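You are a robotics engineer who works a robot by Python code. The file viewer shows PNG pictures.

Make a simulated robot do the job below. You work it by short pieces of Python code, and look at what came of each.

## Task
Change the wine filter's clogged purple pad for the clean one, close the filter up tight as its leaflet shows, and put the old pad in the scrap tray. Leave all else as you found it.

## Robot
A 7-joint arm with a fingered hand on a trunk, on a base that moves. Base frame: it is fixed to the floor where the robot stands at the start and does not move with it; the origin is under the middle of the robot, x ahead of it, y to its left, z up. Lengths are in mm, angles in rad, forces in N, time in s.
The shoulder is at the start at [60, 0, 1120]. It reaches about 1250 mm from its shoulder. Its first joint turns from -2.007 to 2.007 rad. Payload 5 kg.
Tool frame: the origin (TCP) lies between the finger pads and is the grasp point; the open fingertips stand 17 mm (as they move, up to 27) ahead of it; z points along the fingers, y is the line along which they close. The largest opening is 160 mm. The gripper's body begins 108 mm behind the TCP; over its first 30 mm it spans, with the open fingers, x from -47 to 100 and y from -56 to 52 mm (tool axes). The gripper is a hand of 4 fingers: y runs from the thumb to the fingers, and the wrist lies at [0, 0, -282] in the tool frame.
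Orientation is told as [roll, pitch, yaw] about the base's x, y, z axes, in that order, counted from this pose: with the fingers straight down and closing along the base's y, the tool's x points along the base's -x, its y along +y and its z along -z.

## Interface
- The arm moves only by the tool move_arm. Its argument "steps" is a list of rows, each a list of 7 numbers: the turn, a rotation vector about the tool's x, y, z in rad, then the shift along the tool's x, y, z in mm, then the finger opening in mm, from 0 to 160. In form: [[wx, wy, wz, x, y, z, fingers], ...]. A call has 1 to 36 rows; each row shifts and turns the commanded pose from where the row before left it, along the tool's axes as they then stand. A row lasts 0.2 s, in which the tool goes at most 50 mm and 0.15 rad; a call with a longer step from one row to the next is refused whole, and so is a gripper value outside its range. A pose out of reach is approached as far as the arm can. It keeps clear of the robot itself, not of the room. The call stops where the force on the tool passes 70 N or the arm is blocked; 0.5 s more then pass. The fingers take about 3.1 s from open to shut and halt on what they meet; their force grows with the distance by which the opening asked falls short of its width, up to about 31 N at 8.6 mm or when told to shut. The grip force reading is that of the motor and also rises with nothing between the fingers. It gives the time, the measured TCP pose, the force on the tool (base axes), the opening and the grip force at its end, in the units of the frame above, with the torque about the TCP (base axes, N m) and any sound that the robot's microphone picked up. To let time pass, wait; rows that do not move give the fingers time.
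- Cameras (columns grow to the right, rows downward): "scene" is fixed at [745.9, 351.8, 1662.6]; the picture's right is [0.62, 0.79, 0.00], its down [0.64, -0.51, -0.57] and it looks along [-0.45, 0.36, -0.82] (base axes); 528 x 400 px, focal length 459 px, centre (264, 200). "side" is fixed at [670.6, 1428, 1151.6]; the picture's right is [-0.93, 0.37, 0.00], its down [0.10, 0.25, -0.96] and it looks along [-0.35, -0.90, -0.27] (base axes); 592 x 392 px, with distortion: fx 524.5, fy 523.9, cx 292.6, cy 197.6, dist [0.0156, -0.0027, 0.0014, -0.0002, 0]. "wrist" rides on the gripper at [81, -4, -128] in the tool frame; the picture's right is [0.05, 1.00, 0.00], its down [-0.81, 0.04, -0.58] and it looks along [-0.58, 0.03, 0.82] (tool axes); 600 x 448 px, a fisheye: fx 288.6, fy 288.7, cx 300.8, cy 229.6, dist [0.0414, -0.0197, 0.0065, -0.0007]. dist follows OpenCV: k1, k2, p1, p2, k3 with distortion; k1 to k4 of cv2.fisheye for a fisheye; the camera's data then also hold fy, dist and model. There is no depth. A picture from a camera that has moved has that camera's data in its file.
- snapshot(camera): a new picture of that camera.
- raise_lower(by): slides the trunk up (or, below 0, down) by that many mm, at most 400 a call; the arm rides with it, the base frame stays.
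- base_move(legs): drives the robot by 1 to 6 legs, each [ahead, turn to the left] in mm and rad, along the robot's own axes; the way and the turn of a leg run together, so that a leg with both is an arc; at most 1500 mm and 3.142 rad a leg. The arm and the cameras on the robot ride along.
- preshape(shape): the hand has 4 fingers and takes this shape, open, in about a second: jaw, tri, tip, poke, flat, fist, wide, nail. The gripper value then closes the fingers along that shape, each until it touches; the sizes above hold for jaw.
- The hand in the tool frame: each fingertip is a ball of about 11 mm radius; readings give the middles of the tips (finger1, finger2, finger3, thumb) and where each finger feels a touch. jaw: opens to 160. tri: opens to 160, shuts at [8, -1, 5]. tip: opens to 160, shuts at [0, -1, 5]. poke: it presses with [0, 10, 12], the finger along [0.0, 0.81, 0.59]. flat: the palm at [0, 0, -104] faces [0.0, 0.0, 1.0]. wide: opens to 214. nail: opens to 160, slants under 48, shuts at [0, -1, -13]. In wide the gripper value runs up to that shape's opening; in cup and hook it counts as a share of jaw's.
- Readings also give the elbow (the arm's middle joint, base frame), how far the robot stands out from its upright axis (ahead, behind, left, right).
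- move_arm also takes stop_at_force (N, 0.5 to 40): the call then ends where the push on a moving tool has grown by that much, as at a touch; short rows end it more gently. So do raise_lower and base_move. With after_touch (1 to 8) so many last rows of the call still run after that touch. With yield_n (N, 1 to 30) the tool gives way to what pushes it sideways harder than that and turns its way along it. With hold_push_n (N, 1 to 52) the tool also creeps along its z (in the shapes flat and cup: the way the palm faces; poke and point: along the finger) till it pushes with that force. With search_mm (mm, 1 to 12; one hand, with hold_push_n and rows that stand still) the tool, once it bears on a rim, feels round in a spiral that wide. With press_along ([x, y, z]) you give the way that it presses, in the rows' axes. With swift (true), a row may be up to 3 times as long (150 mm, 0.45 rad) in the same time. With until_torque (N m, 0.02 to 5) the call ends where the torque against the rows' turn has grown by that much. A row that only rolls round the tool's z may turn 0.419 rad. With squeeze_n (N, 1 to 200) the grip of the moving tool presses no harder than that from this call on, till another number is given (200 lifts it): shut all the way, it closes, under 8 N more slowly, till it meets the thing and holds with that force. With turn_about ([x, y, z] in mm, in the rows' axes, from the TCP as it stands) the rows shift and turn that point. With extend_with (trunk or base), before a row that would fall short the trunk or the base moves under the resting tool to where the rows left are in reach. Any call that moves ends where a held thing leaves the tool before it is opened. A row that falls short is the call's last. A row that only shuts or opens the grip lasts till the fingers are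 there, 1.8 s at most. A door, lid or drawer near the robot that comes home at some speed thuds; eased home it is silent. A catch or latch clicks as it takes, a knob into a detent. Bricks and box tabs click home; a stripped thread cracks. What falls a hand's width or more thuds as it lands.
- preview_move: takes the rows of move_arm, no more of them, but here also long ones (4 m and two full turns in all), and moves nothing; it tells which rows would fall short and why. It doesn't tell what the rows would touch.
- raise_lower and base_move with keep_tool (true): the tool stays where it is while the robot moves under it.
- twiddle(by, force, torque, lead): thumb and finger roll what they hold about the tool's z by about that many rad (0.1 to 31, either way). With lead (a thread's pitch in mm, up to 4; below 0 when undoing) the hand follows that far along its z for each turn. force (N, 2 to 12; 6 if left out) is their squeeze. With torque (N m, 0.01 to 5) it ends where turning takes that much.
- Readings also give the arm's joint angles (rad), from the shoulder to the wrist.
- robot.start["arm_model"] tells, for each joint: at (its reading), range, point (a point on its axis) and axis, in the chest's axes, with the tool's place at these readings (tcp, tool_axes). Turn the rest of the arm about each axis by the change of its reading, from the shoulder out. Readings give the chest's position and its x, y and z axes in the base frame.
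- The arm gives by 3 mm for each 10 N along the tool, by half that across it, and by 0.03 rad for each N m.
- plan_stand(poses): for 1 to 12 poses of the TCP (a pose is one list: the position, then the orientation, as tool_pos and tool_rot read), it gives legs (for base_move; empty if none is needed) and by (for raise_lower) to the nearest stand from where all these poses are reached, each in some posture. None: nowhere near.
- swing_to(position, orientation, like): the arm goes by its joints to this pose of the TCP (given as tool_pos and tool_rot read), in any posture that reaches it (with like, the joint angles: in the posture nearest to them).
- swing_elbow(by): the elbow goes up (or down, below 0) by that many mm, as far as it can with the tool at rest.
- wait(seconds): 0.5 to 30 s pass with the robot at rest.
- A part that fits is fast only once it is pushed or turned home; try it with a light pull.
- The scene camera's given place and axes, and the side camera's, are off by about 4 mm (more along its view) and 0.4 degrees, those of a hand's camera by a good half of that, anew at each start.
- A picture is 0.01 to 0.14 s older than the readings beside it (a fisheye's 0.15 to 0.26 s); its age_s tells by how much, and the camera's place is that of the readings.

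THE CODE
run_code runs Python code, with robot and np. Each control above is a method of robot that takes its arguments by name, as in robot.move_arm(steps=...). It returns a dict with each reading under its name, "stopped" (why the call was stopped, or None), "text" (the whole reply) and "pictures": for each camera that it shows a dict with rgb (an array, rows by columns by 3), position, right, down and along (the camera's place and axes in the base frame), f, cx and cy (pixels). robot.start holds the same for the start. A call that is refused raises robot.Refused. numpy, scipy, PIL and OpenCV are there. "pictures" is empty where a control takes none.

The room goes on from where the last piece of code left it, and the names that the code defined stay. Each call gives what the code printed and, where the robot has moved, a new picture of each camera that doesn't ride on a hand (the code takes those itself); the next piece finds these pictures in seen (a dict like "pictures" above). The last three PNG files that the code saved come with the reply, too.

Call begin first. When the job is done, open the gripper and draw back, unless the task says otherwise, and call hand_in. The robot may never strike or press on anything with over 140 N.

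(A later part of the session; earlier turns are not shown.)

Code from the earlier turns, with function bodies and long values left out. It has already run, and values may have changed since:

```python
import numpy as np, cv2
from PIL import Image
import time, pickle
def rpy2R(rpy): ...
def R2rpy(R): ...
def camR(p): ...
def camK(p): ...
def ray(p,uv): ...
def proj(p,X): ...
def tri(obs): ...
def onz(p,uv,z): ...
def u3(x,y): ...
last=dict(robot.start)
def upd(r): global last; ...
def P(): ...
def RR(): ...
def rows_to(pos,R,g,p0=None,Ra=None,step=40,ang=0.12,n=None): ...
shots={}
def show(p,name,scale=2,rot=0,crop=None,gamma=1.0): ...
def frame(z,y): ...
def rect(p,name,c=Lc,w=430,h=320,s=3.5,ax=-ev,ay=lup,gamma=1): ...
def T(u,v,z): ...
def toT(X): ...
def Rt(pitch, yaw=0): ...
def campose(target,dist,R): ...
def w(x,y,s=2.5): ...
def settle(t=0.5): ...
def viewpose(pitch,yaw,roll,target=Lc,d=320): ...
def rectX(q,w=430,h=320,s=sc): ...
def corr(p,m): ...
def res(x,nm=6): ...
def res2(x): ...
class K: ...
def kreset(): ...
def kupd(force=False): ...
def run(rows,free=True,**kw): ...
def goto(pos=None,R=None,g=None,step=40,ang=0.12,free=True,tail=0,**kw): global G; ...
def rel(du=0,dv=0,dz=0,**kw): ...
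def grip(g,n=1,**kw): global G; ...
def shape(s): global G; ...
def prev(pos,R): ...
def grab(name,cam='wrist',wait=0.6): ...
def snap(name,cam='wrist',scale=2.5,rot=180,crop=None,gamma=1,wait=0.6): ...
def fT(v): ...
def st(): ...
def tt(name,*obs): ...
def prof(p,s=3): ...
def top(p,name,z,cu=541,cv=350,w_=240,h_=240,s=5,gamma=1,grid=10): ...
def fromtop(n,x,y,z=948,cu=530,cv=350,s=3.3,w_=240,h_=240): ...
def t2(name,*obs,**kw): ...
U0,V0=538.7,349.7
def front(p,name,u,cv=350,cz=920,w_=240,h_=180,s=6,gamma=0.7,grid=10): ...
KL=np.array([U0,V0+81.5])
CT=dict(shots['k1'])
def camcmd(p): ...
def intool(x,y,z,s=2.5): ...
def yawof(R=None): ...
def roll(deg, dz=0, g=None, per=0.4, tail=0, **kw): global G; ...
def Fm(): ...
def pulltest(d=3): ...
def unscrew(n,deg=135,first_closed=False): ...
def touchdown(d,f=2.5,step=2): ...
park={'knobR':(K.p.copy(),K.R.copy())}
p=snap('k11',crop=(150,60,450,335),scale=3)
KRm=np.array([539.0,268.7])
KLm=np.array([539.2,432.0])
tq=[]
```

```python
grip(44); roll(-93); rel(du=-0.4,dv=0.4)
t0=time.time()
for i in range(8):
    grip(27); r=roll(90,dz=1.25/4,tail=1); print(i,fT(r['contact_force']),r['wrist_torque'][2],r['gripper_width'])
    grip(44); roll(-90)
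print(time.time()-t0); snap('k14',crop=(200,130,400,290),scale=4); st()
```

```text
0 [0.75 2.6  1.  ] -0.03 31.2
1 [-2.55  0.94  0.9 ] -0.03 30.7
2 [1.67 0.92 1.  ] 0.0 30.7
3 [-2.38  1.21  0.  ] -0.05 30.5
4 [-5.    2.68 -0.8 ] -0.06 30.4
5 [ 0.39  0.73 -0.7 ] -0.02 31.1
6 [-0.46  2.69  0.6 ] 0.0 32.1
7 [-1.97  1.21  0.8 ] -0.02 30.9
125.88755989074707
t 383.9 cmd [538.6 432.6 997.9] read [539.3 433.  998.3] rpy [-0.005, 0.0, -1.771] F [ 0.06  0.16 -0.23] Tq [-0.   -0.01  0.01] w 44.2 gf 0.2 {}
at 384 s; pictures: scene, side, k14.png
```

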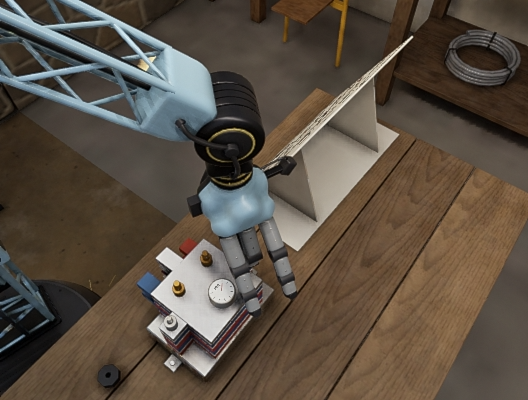

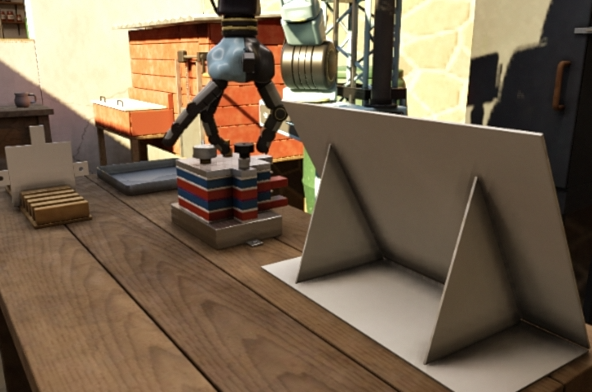

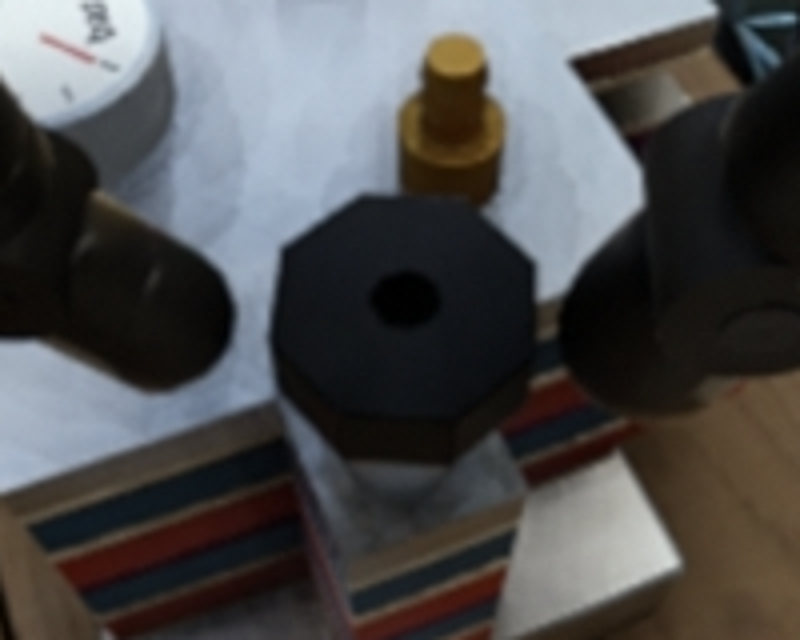

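```python
t0=time.time(); res_=unscrew(9,deg=90); print(res_,time.time()-t0)
snap('k15',crop=(200,130,400,290),scale=4); st()
```

```text
0 z 998.2 tq -0.01 F [0.36 1.87 0.9 ] pull -3.94 w 31.0 [False, True, False, True]
1 z 998.6 tq -0.03 F [-2.13 -0.71 -2.9 ] pull -7.25 w 30.5 [False, True, False, True]
2 z 998.9 tq -0.04 F [2.52 1.02 0.3 ] pull -6.51 w 31.0 [False, True, False, True]
3 z 999.2 tq -0.05 F [-1.6   1.43 -0.4 ] pull -5.65 w 29.9 [False, True, False, True]
4 z 999.5 tq -0.04 F [-1.65  1.65 -0.2 ] pull -6.09 w 30.6 [False, True, False, True]
5 z 999.8 tq -0.04 F [-2.26  0.87 -0.8 ] pull -4.53 w 28.9 [False, True, False, True]
6 z 1000.1 tq -0.05 F [-0.58  1.38  0.9 ] pull -4.91 w 30.7 [False, True, False, True]
7 z 1003.4 tq 0.01 F [ 0.29 -0.07  0.2 ] pull -0.39 w 30.9 [False, True, False, True]
off 87.4259090423584
t 443.2 cmd [ 538.6  432.6 1003.4] read [ 539.1  431.2 1006.3] rpy [0.006, 0.003, -0.205] F [ 0.58  0.91 -0.35] Tq [0.07 0.   0.01] w 30.9 gf 13.0 {'touch': [None, [-0.2, 16.7, 6.0], None, [-0.2, -18.1, 4.6]]}
at 443 s; pictures: scene, side, k15.png
```

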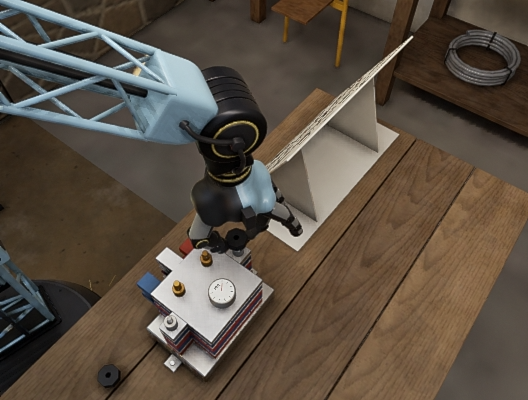

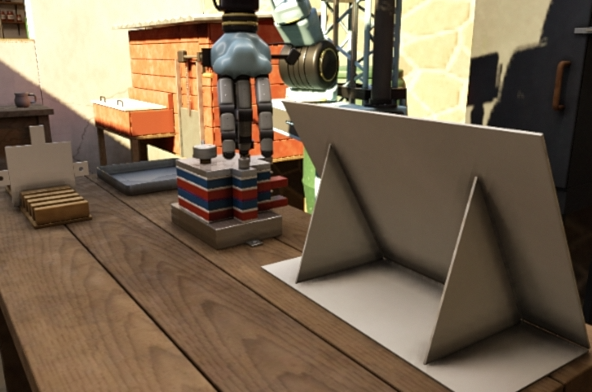

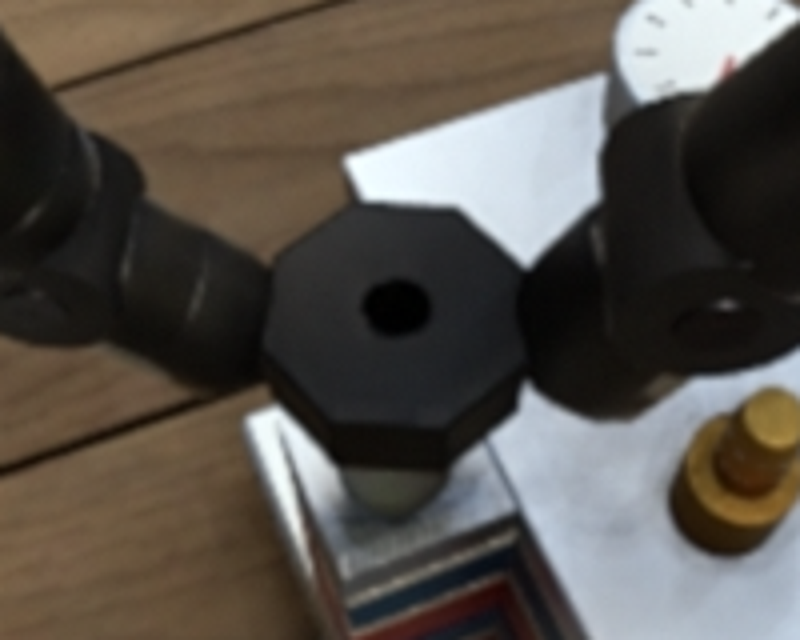

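```python
kreset()
rel(dz=12,step=4,stop_at_force=5); rel(dz=40)
goto(T(540,300,1060),Rt(0,-100)); goto(T(535,155,1050),Rt(0,-180)); goto(T(535,155,856)); touchdown(22,f=2)
park['knobL']=(K.p.copy(),K.R.copy())
grip(36); grip(48); rel(dz=30,step=15); rel(dz=170)
goto(T(*KRm,1020),Rt(0,-90)); grip(36); p=snap('s0',crop=(150,60,450,335),scale=3); st()
top(p,'s0t',973,cu=U0,cv=V0-81.5,w_=60,h_=60,s=12,grid=5,gamma=0.8);
```

```text
STOP stopped in row 8: the force on the tool changed by as much as was asked; the commanded pose now lies on the row's line, as far along as the tool got
t 454.6 cmd [534.  154.8 843.7] read [534.1 154.8 843.8] rpy [0.002, -0.001, -2.899] F [-0.08  0.03 -0.22] Tq [-0.   -0.01  0.01] w 30.8 gf 14.6 {'touch': [None, [-0.3, 17.0, 6.0], None, [0.6, -17.8, 3.5]]}
t 463.8 cmd [ 539.3  268.2 1019.7] read [ 540.   267.1 1019.4] rpy [0.006, -0.002, -1.33] F [-0.11  0.08 -0.04] Tq [-0.03 -0.01 -0.02] w 35.6 gf 0.1 {}
at 464 s; pictures: scene, side, s0.png, s0t.png
```

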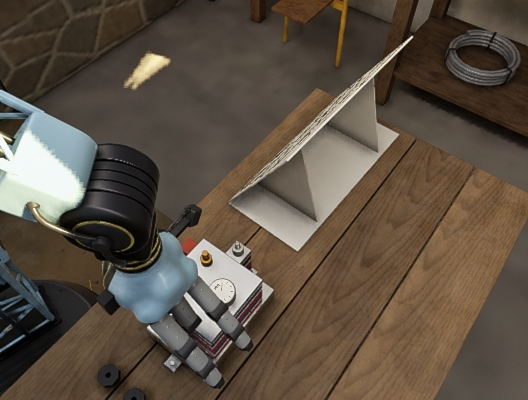

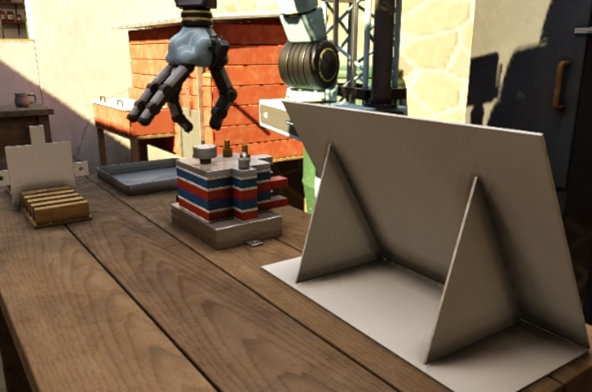

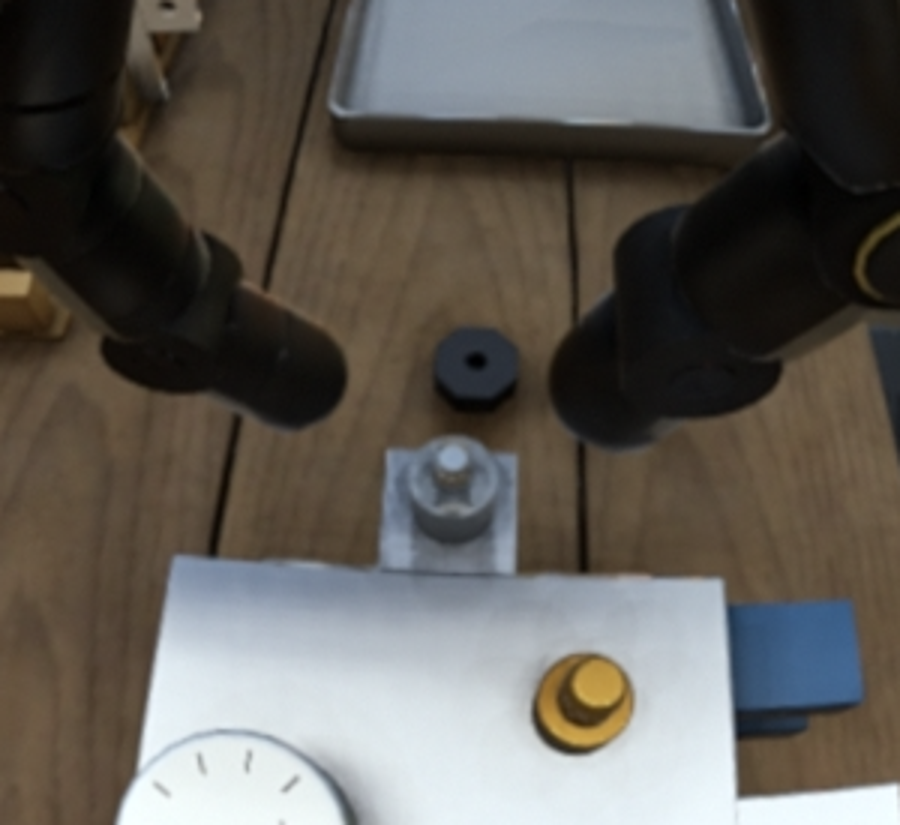

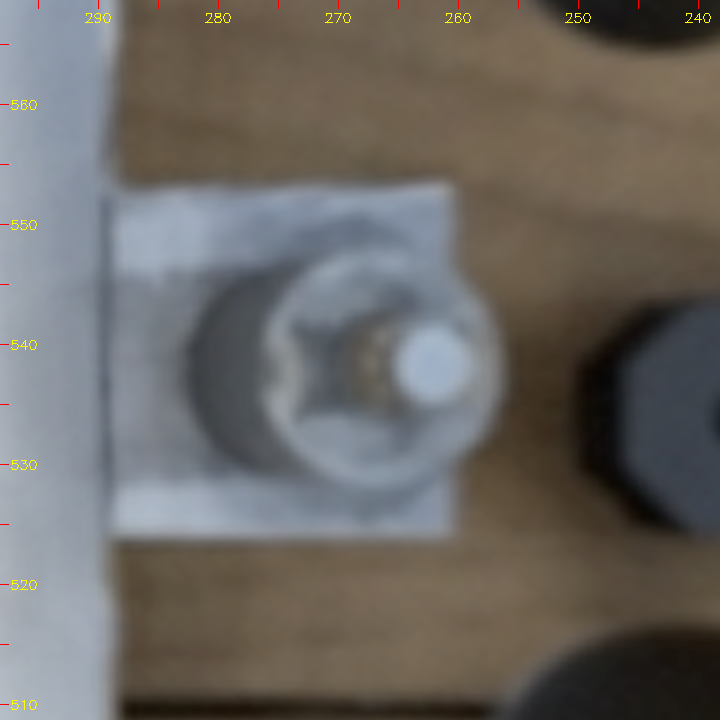

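```python
goto(T(538.8,268.3,990)); goto(T(538.8,268.3,974),stop_at_force=3); snap('s1',crop=(200,130,400,290),scale=4); st()
grip(24); grip(13); settle(0.5); st()
rel(dz=14,step=3,stop_at_force=5); st(); rel(dz=20,step=5,stop_at_force=5); st(); snap('s2',crop=(200,130,400,290),scale=4)
```

```text
t 466.4 cmd [538.8 268.2 974.1] read [538.8 268.2 974.5] rpy [0.006, -0.002, -1.33] F [ 0.24  0.09 -0.3 ] Tq [ 0.03  0.   -0.01] w 35.6 gf 0.0 {}
t 469.3 cmd [538.8 268.2 974.1] read [538.8 268.2 974.4] rpy [0.006, -0.004, -1.33] F [ 0.39 -0.24 -0.04] Tq [0.01 0.03 0.01] w 16.8 gf 14.4 {'touch': [None, [0.8, 9.7, 5.4], None, [-0.6, -10.6, 4.0]]}
t 470.7 cmd [538.8 267.9 988.2] read [538.9 266.7 988.4] rpy [0.006, -0.002, -1.33] F [ 0.32 -0.39  0.2 ] Tq [ 0.02  0.   -0.01] w 16.0 gf 10.8 {'touch': [None, [1.9, 9.5, 5.6], None, [-1.0, -10.3, 4.3]]}
t 471.9 cmd [ 539.1  267.9 1008.4] read [ 540.   267.8 1009. ] rpy [0.006, -0.002, -1.33] F [-0.73 -0.03 -0.6 ] Tq [-0.01 -0.01 -0.04] w 16.0 gf 10.0 {'touch': [None, [1.2, 8.7, 6.1], None, [-1.4, -10.0, 3.8]]}
at 473 s; pictures: scene, side, s1.png, s2.png
```

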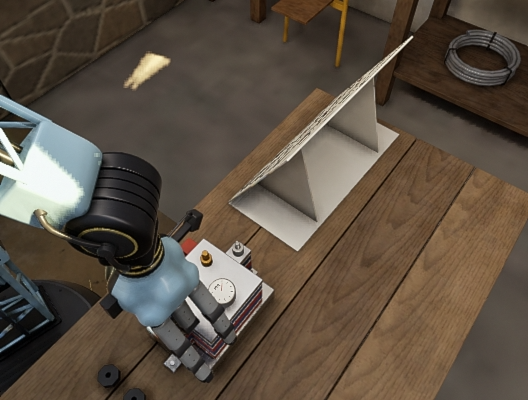

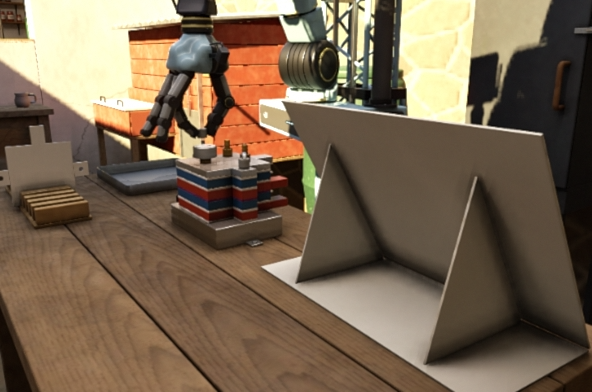

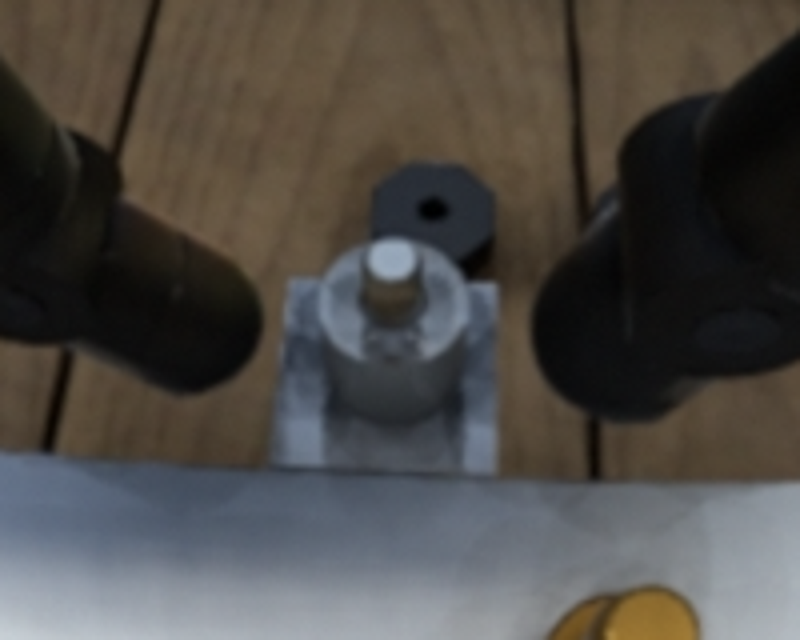

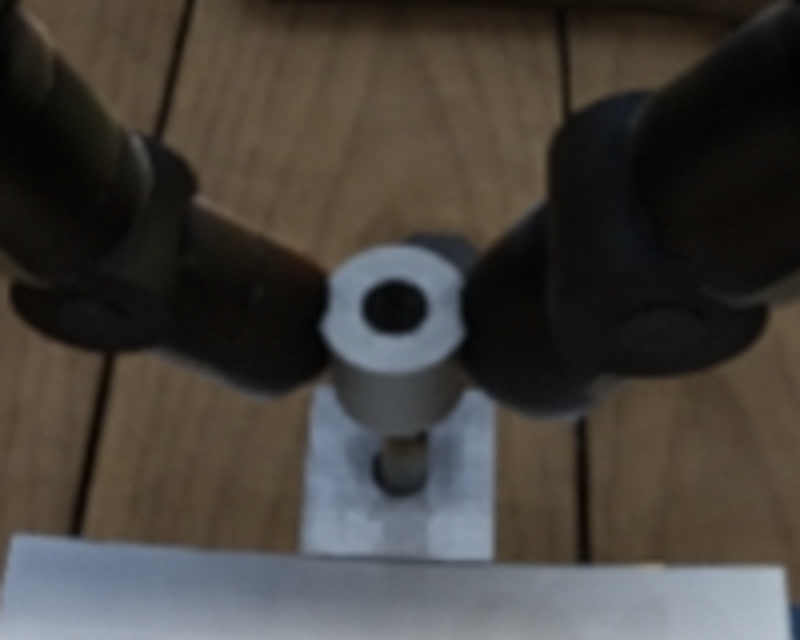

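```python
rel(dz=30); goto(T(582,155,1030),Rt(0,-180)); goto(T(582,155,854)); touchdown(22,f=1.5)
park['spR']=(K.p.copy(),K.R.copy())
grip(22); grip(36); rel(dz=30,step=15); snap('s3',crop=(150,110,450,335),scale=3); rel(dz=170)
goto(T(*KLm,1030),Rt(0,-90)); goto(T(*KLm,990)); goto(T(*KLm,974),stop_at_force=3); snap('s4',crop=(200,130,400,290),scale=4); st()
```

```text
STOP stopped in row 10: the force on the tool changed by as much as was asked; the commanded pose now lies on the row's line, as far along as the tool got
t 481.1 cmd [580.7 154.4 838.5] read [580.7 154.4 838.5] rpy [0.002, -0.003, -2.892] F [-0.26 -0.37  0.47] Tq [0.03 0.03 0.03] w 16.0 gf 10.5 {'touch': [None, [2.1, 9.3, 5.4], None, [-1.5, -10.8, 4.3]]}
t 492.1 cmd [539.2 432.2 974. ] read [539.5 432.8 973.8] rpy [-0.004, -0.001, -1.335] F [-0.07 -0.    0.21] Tq [ 0.01 -0.03  0.03] w 37.4 gf 0.1 {}
at 492 s; pictures: scene, side, s3.png, s4.png
```

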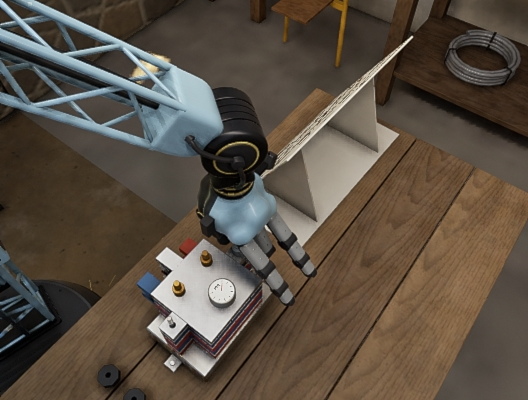

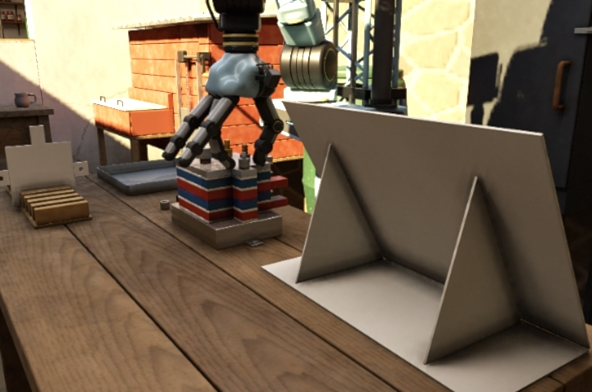

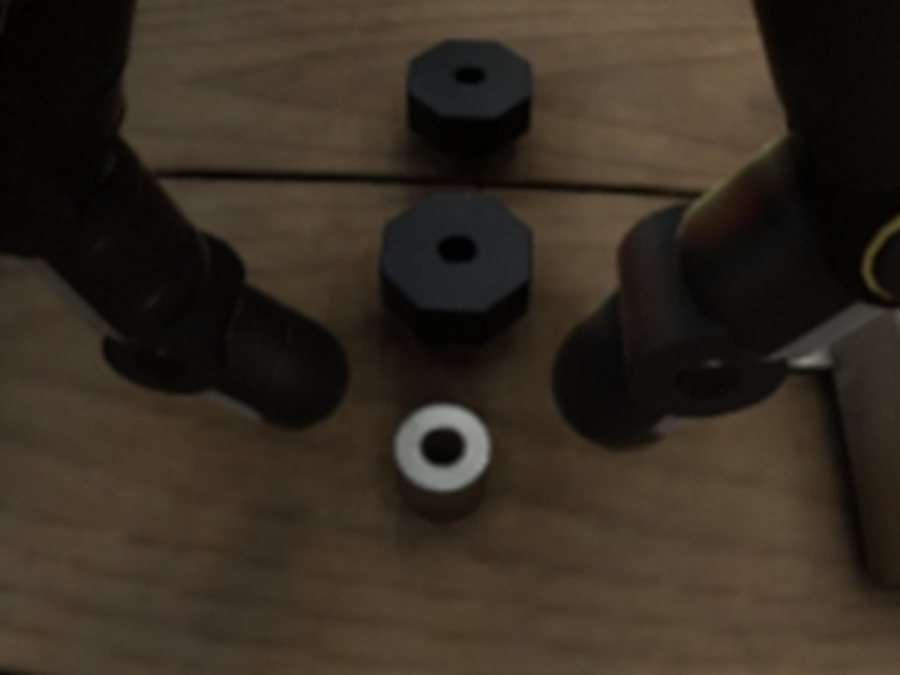

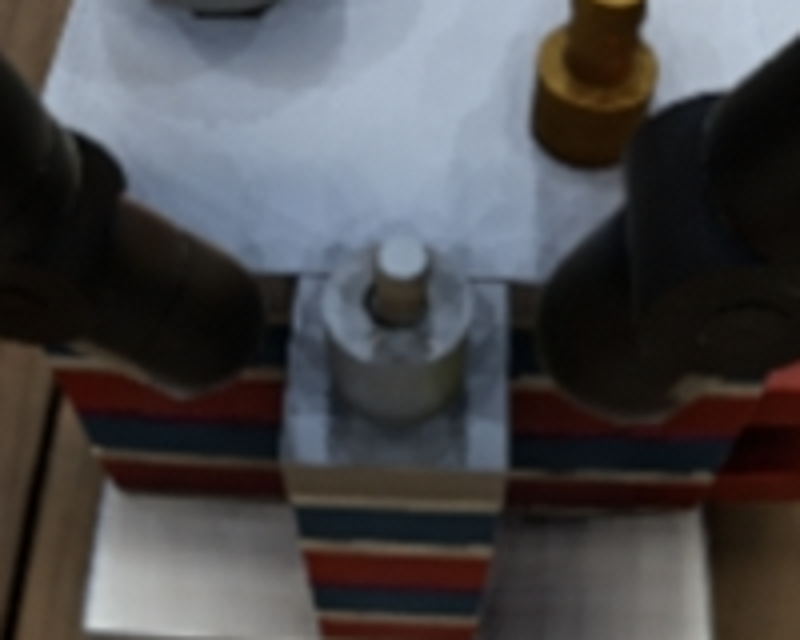

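```python
rel(du=-0.3)
grip(24); grip(13); settle(0.5); st()
rel(dz=14,step=3,stop_at_force=5); rel(dz=20,step=5,stop_at_force=5); st(); snap('s5',crop=(200,130,400,290),scale=4)
if last['gripper_width']>14.5:
    rel(dz=35); goto(T(560,300,1045),Rt(0,-120)); goto(T(622,155,1030),Rt(0,-180)); goto(T(622,155,854)); touchdown(22,f=1.5)
    park['spL']=(K.p.copy(),K.R.copy())
    grip(22); grip(36); rel(dz=30,step=15); snap('s6',crop=(150,110,450,335),scale=3); rel(dz=190)
    shape('jaw')
```

```text
t 495.3 cmd [538.9 432.2 974. ] read [539.2 432.6 973.7] rpy [-0.004, -0.001, -1.335] F [-0.94  0.03 -0.2 ] Tq [ 0.03 -0.01  0.02] w 16.6 gf 14.0 {'touch': [None, [0.3, 9.0, 5.0], None, [-0.8, -10.4, 3.1]]}
t 498.0 cmd [ 539.3  432.1 1007.7] read [ 540.   432.5 1006.7] rpy [-0.004, -0.001, -1.335] F [-0.53 -1.31  0.  ] Tq [-0.05  0.   -0.02] w 16.9 gf 13.9 {'touch': [None, [0.8, 9.4, 5.3], None, [-1.2, -9.1, 3.8]]}
STOP stopped in row 10: the force on the tool changed by as much as was asked; the commanded pose now lies on the row's line, as far along as the tool got
t 507.5 cmd [623.4 155.7 839.1] read [623.4 155.7 839.1] rpy [0.0, 0.002, -2.893] F [-0.4  -0.13  0.59] Tq [-0.01  0.01 -0.01] w 16.9 gf 14.1 {'touch': [None, [1.5, 9.7, 5.4], None, [-1.4, -9.1, 4.6]]}
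at 513 s; pictures: scene, side, s5.png, s6.png
```

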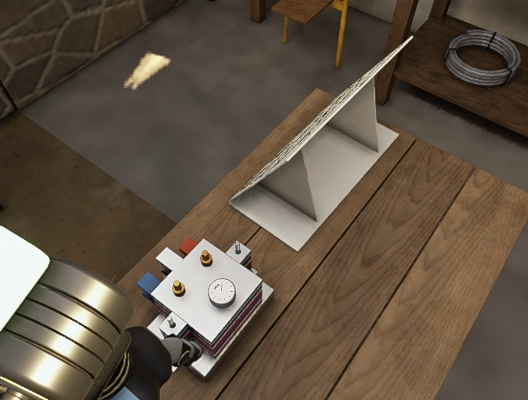

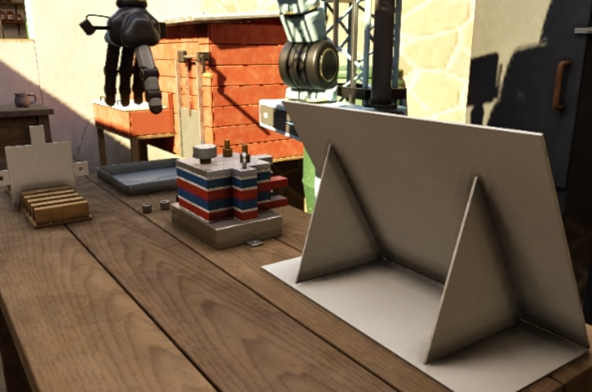

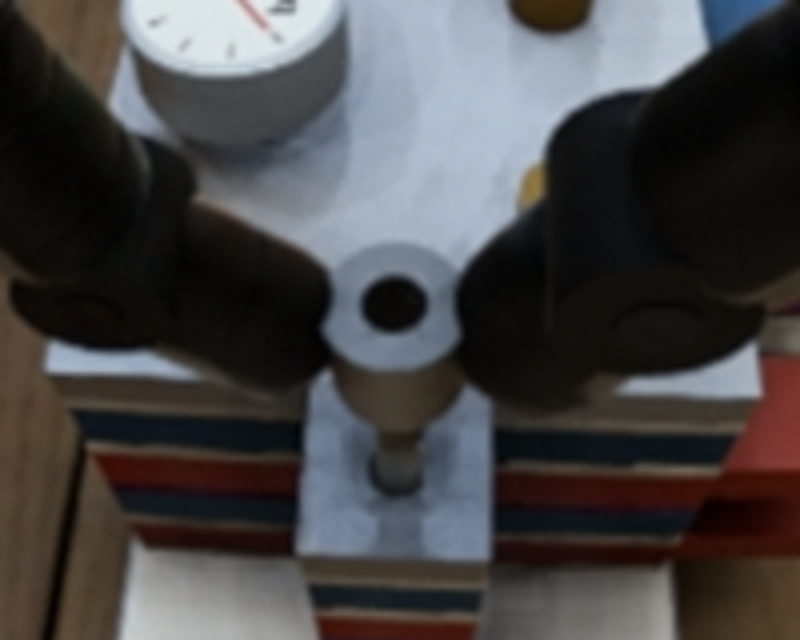

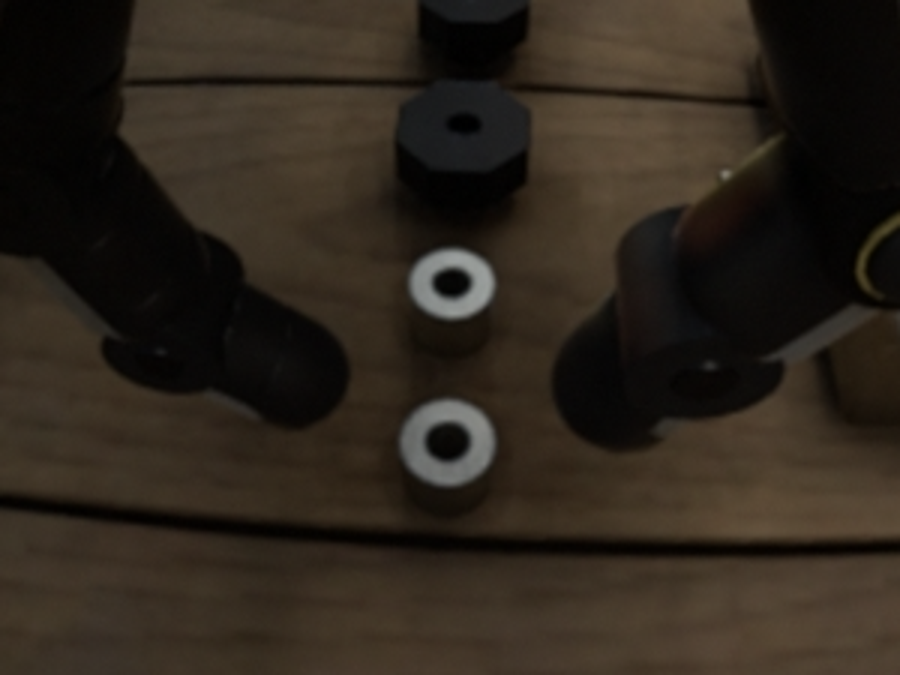

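```python
shape('wide')
goto(T(700,150,1080),Rt(0,-90)); grab('r3'); st()
goto(T(796,100,1060),Rt(0,-90)); grab('r4'); st()
goto(T(796,90,960),Rt(0,-90)); grab('r5'); st()
for n in('r3','r5'): show(shots[n],n,2.5,180)
top(shots['r4'],'r4t',857,cu=796,cv=50,w_=260,h_=200,s=5);
```

```text
t 518.2 cmd [ 699.7  149.7 1079.7] read [ 698.9  149.3 1079.1] rpy [-0.003, 0.004, -1.332] F [-0.09 -0.28  0.24] Tq [-0.03  0.01  0.02] w 212.1 gf 0.1 {}
t 519.8 cmd [ 796.5  100.3 1059.9] read [ 797.7  100.9 1059.3] rpy [-0.001, 0.004, -1.332] F [ 0.03  0.17 -0.03] Tq [-0.03  0.02  0.03] w 212.1 gf 0.1 {}
t 521.4 cmd [795.8  89.9 959.8] read [795.8  89.5 959.2] rpy [0.0, 0.003, -1.331] F [-0.36  0.07  0.36] Tq [-0.   -0.01 -0.01] w 212.1 gf 0.0 {}
at 521 s; pictures: scene, side, r3.png, r5.png, r4t.png
```

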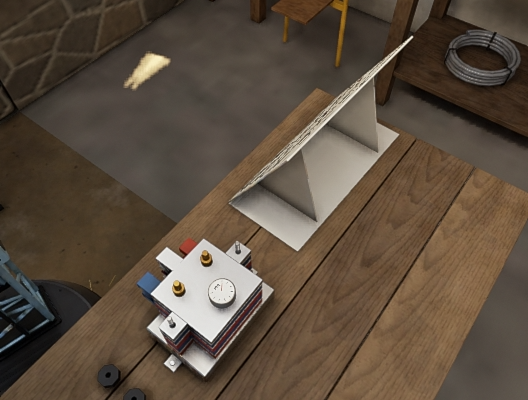

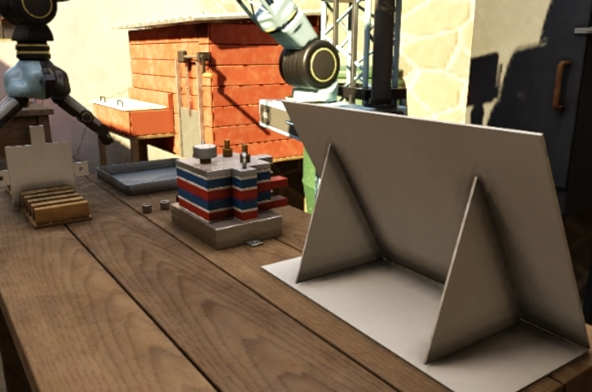

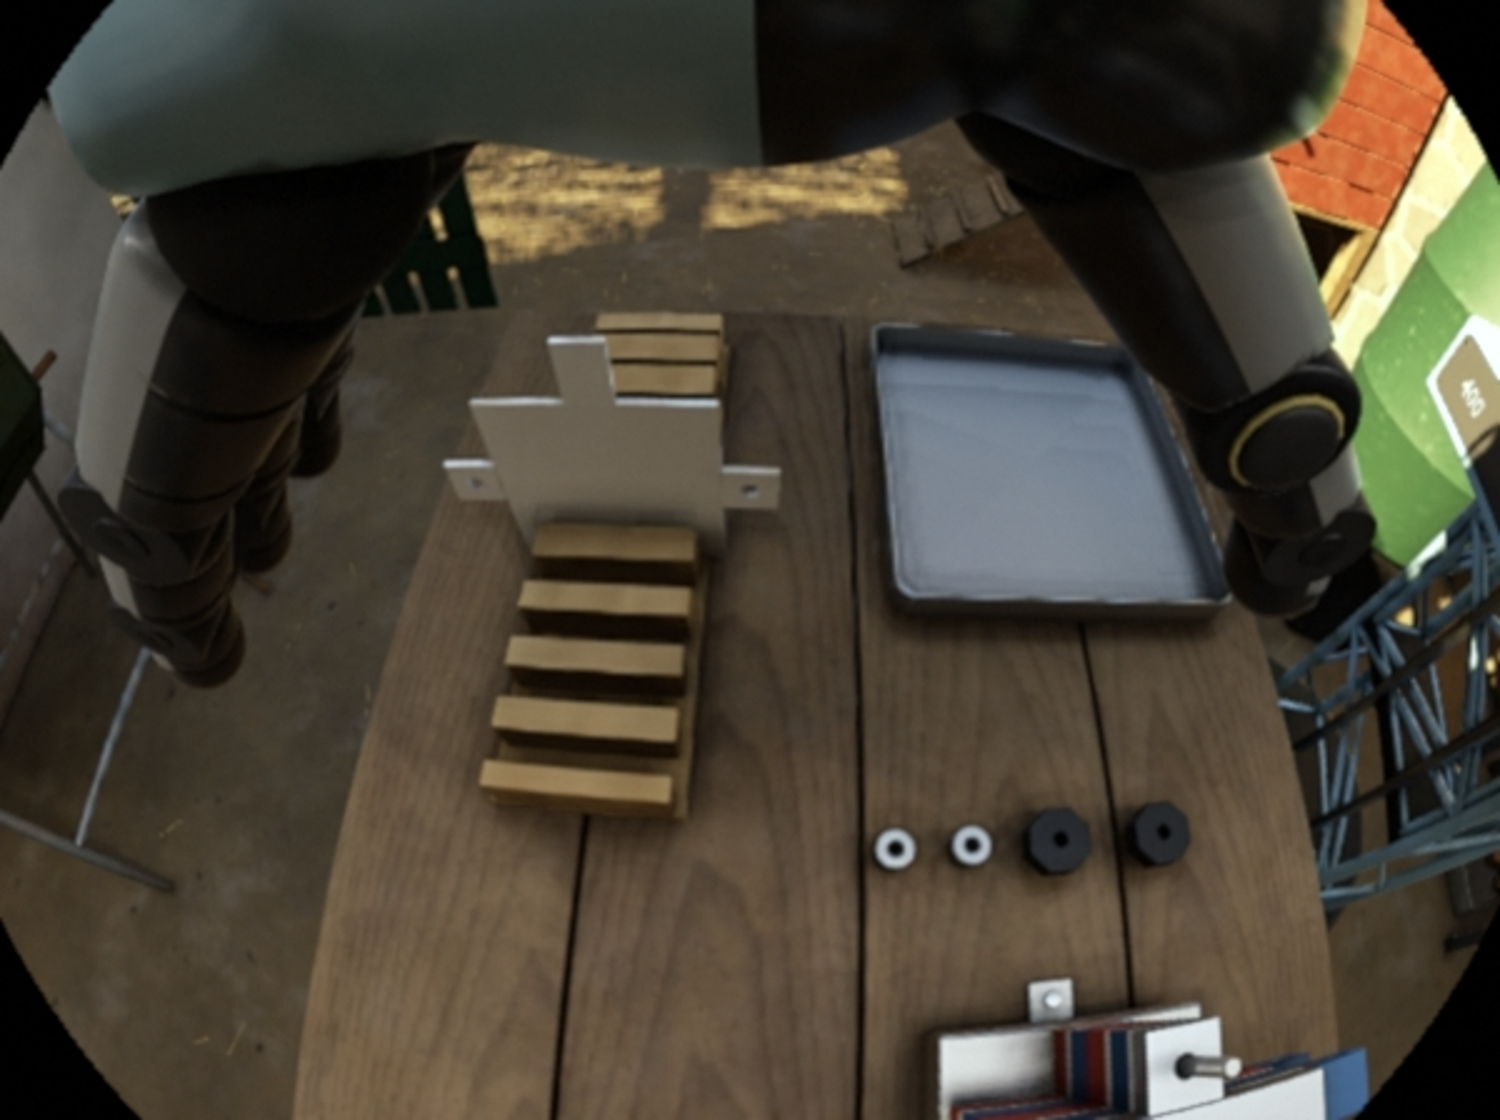

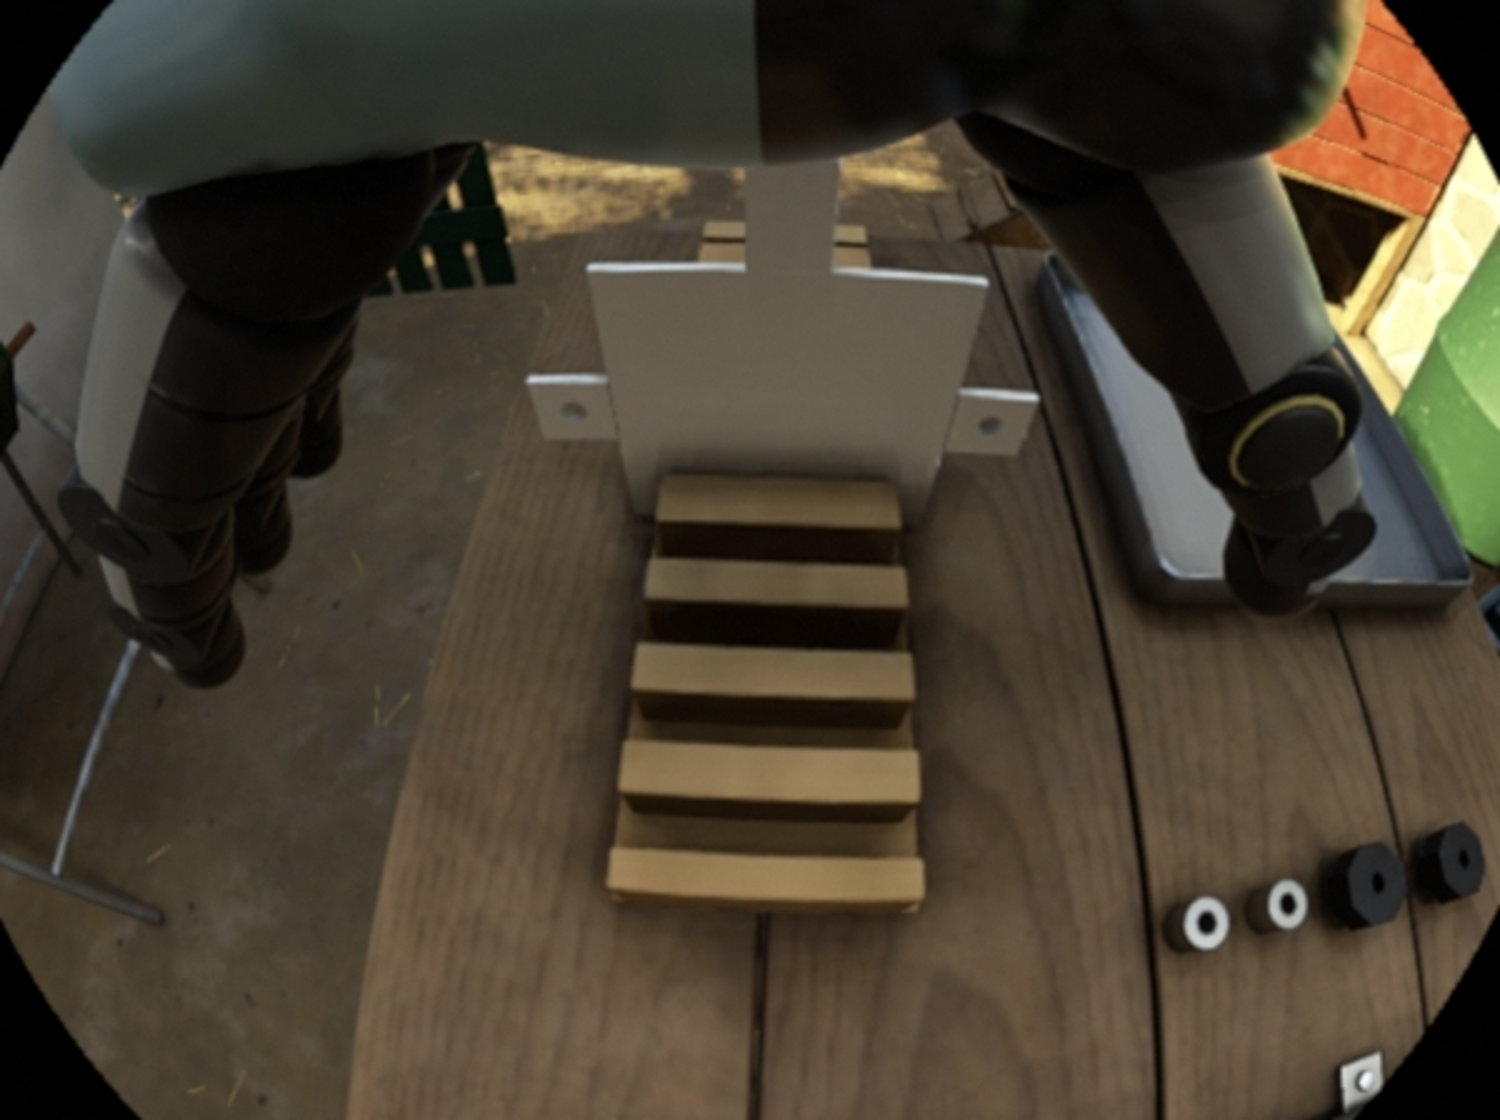

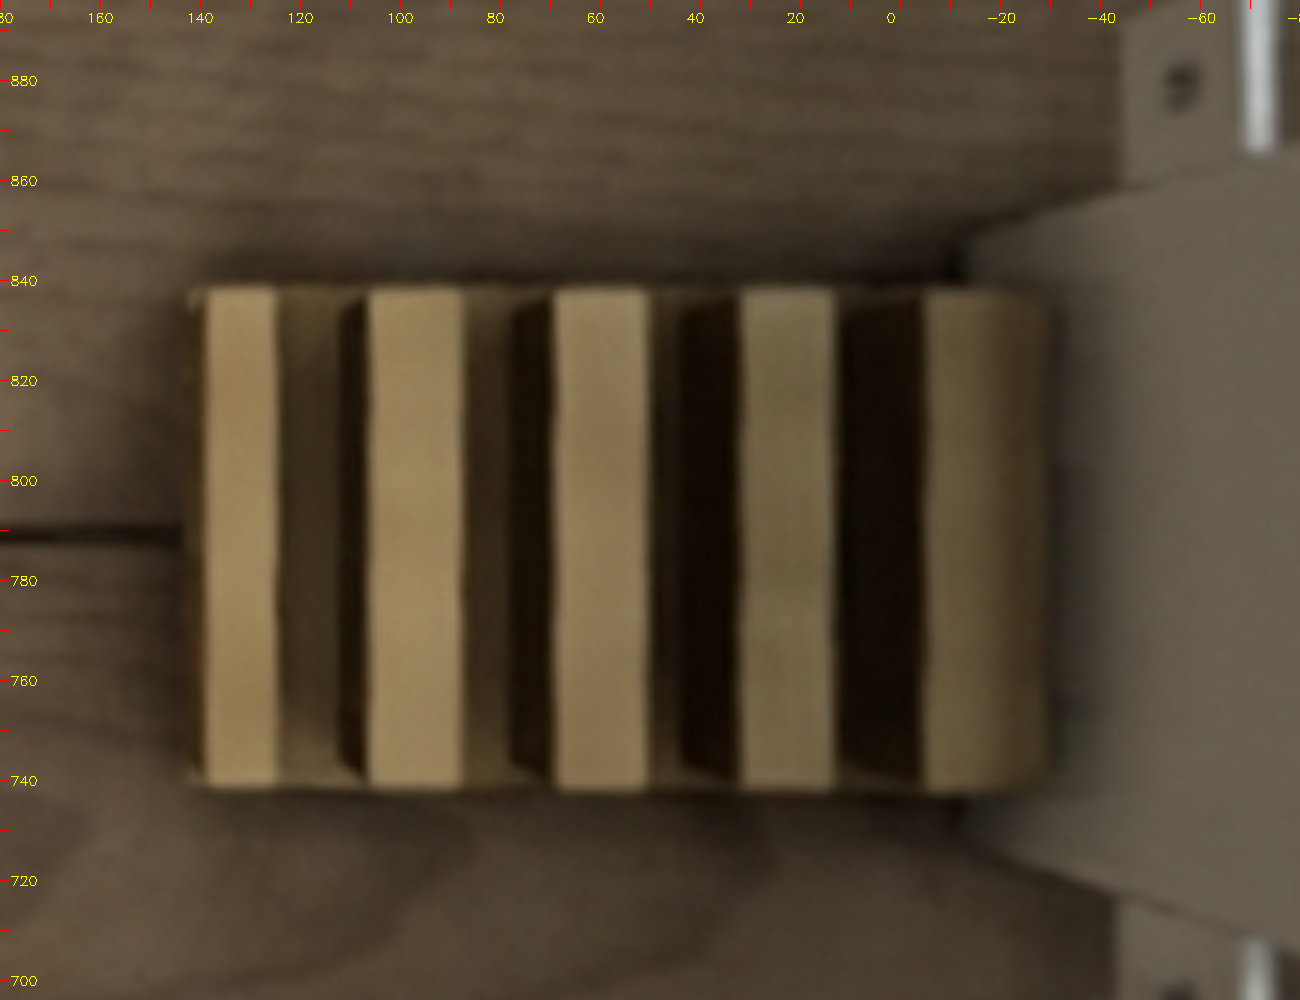

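```python
tt('holeFar',('r3',477,483),('r5',573,410)); tt('holeNear',('r3',751,490),('r5',989,425))
tt('cornerFar',('r3',471,404),('r5',588,271)); tt('cornerNear',('r3',720,406),('r5',987,286))
tt('earFar',('r3',444,468),('r5',527,382)); tt('earNear',('r3',780,474),('r5',1037,400))
tt('rack1',('r3',481,785),('r5',608,888)); tt('rack2',('r3',671,802),('r5',924,897))
tt('spL',('r3',896,849),('r5',1207,922)); tt('spR',('r3',972,845),('r5',1289,904)); tt('knL',('r3',1061,839),('r5',1378,882)); tt('knR',('r3',1164,831),('r5',1464,858))
rel(dz=110); shape('jaw')
U0,V0=539.0,350.2
RP=Rt(0,-90)
goto(T(U0+0.8,V0+30,1070),RP); goto(T(U0+0.8,V0+30,990)); grip(152); snap('L0'); st()
```

```text
holeFar [872.6 -34.5 889.9] [0.1, 0.1]
holeNear [706.7 -32.1 892.3] [0.3, 0.3]
cornerFar [855.7 -34.1 956.4] [0.1, 0.1]
cornerNear [722.5 -33.7 956.3] [0.3, 0.3]
earFar [885.5 -28.2 911. ] [0.2, 0.2]
earNear [690.7 -32.1 907.5] [0.2, 0.2]
rack1 [838.1 138.6 858.4] [0.4, 0.4]
rack2 [739.2 137.5 855.9] [0.3, 0.3]
spL [624.  153.8 836. ] [0.2, 0.2]
spR [583.6 152.9 837.5] [0.4, 0.4]
knL [535.1 153.  842.5] [0.4, 0.4]
knR [470.9 153.5 842.6] [0.6, 0.6]
t 528.6 cmd [539.6 379.1 989.9] read [539.5 377.8 989.4] rpy [0.002, 0.002, -1.322] F [-0.03 -0.01  0.2 ] Tq [-0.04  0.01  0.02] w 153.0 gf 0.2 {}
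at 529 s; pictures: scene, side, L0.png
```

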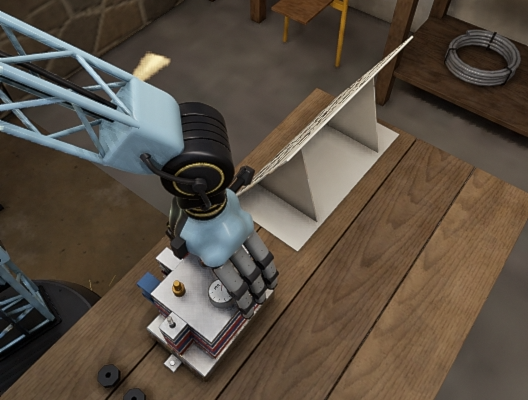

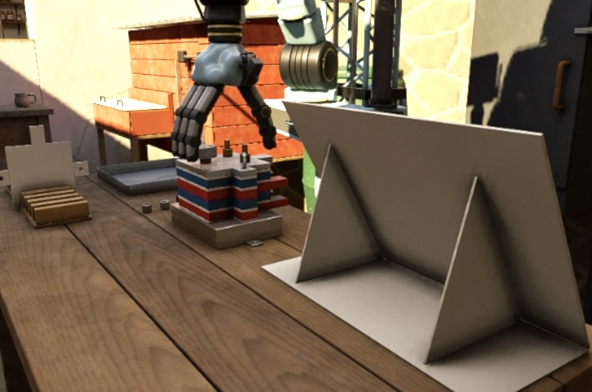

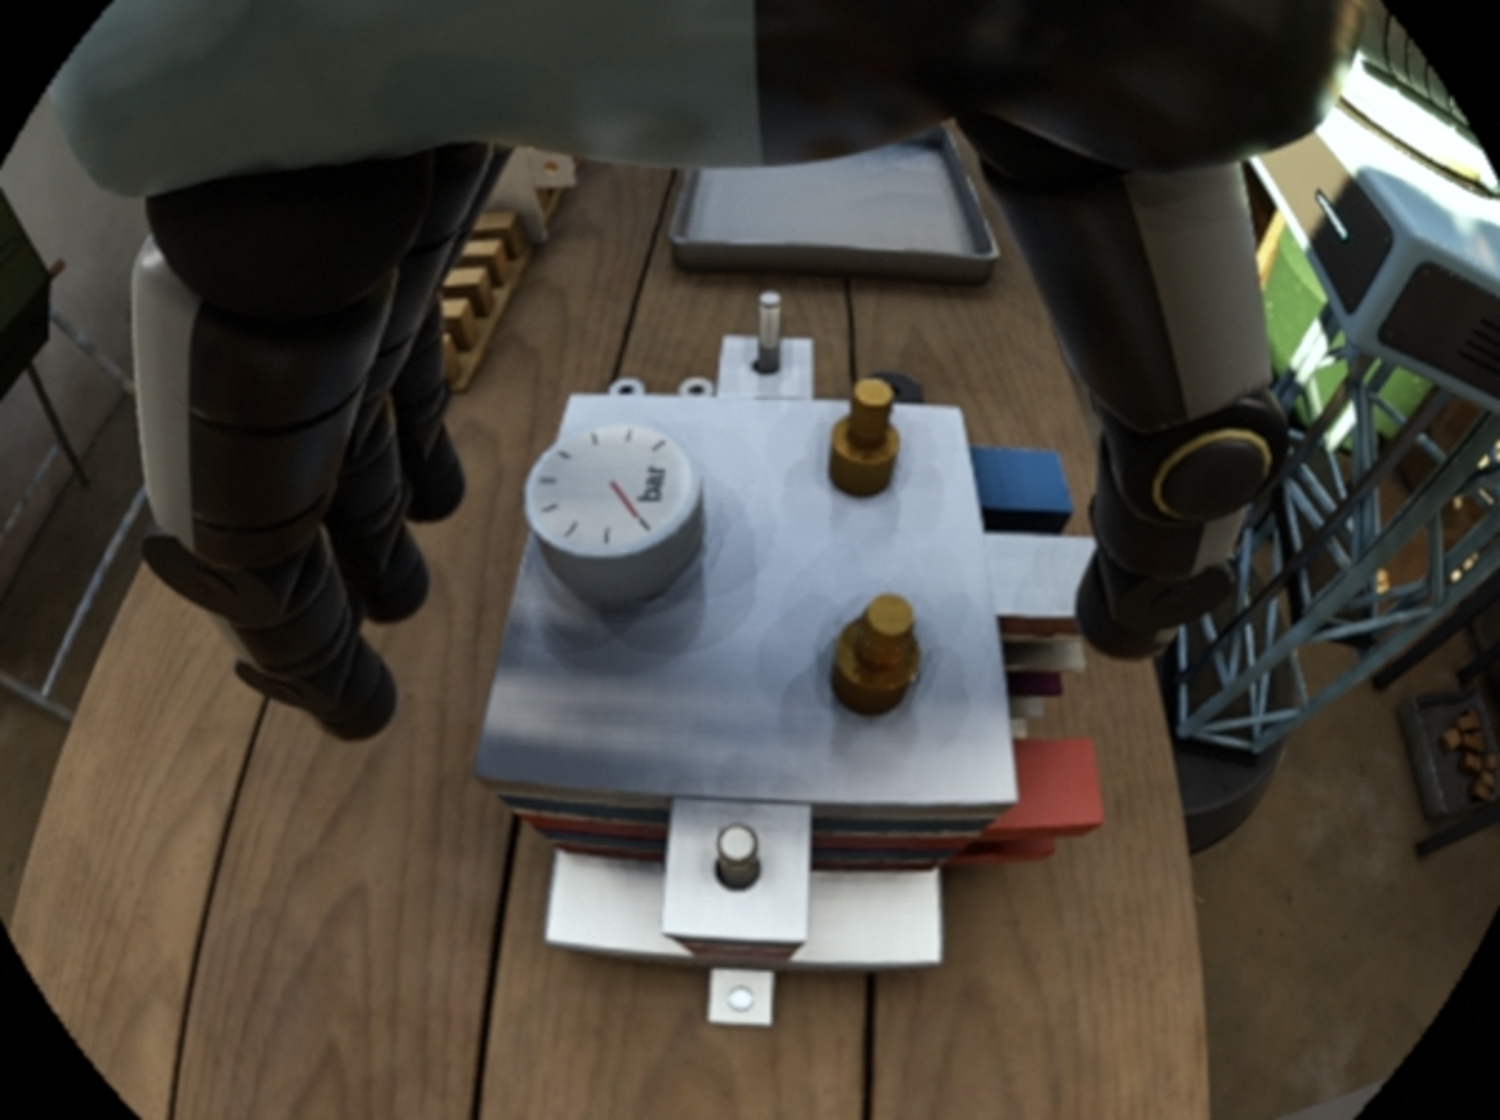

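```python
goto(T(U0+0.8,V0+29.5,956),stop_at_force=3); p=snap('L1'); st()
def intop(p,name,z,w_=240,h_=200,s=6,cx=-30,gamma=0.8):
    # view of the plane at tool z, in tool axes: right = -tool x, up = +tool y
    q=dict(CT); q['rgb']=p['rgb']
    im=rect(q,None,c=np.array([cx,0,z]),w=w_,h=h_,s=s,ax=np.array([-1.,0,0]),ay=np.array([0,1.,0]),gamma=gamma)
    for vv in range(int(np.ceil((cx-w_/2)/10))*10,int(cx+w_/2)+1,10):
        x=int((cx+w_/2-vv)*s); cv2.line(im,(x,0),(x,8),(255,0,0),1); cv2.putText(im,str(vv),(x-14,22),0,0.45,(255,255,0),1)
    for uu in range(-int(h_/20)*10,int(h_/2)+1,10):
        y=int((h_/2-uu)*s); cv2.line(im,(0,y),(8,y),(255,0,0),1); cv2.putText(im,str(uu),(10,y+5),0,0.45,(255,255,0),1)
    if name: Image.fromarray(im).save(name+'.png')
    return im
intop(p,'L1t',1.5);
```

```text
t 531.0 cmd [539.7 379.7 956.4] read [539.6 380.1 957.3] rpy [0.002, 0.002, -1.322] F [0.07 0.02 0.2 ] Tq [-0.01 -0.01 -0.01] w 153.0 gf 0.0 {}
at 531 s; pictures: scene, side, L1.png, L1t.png
```

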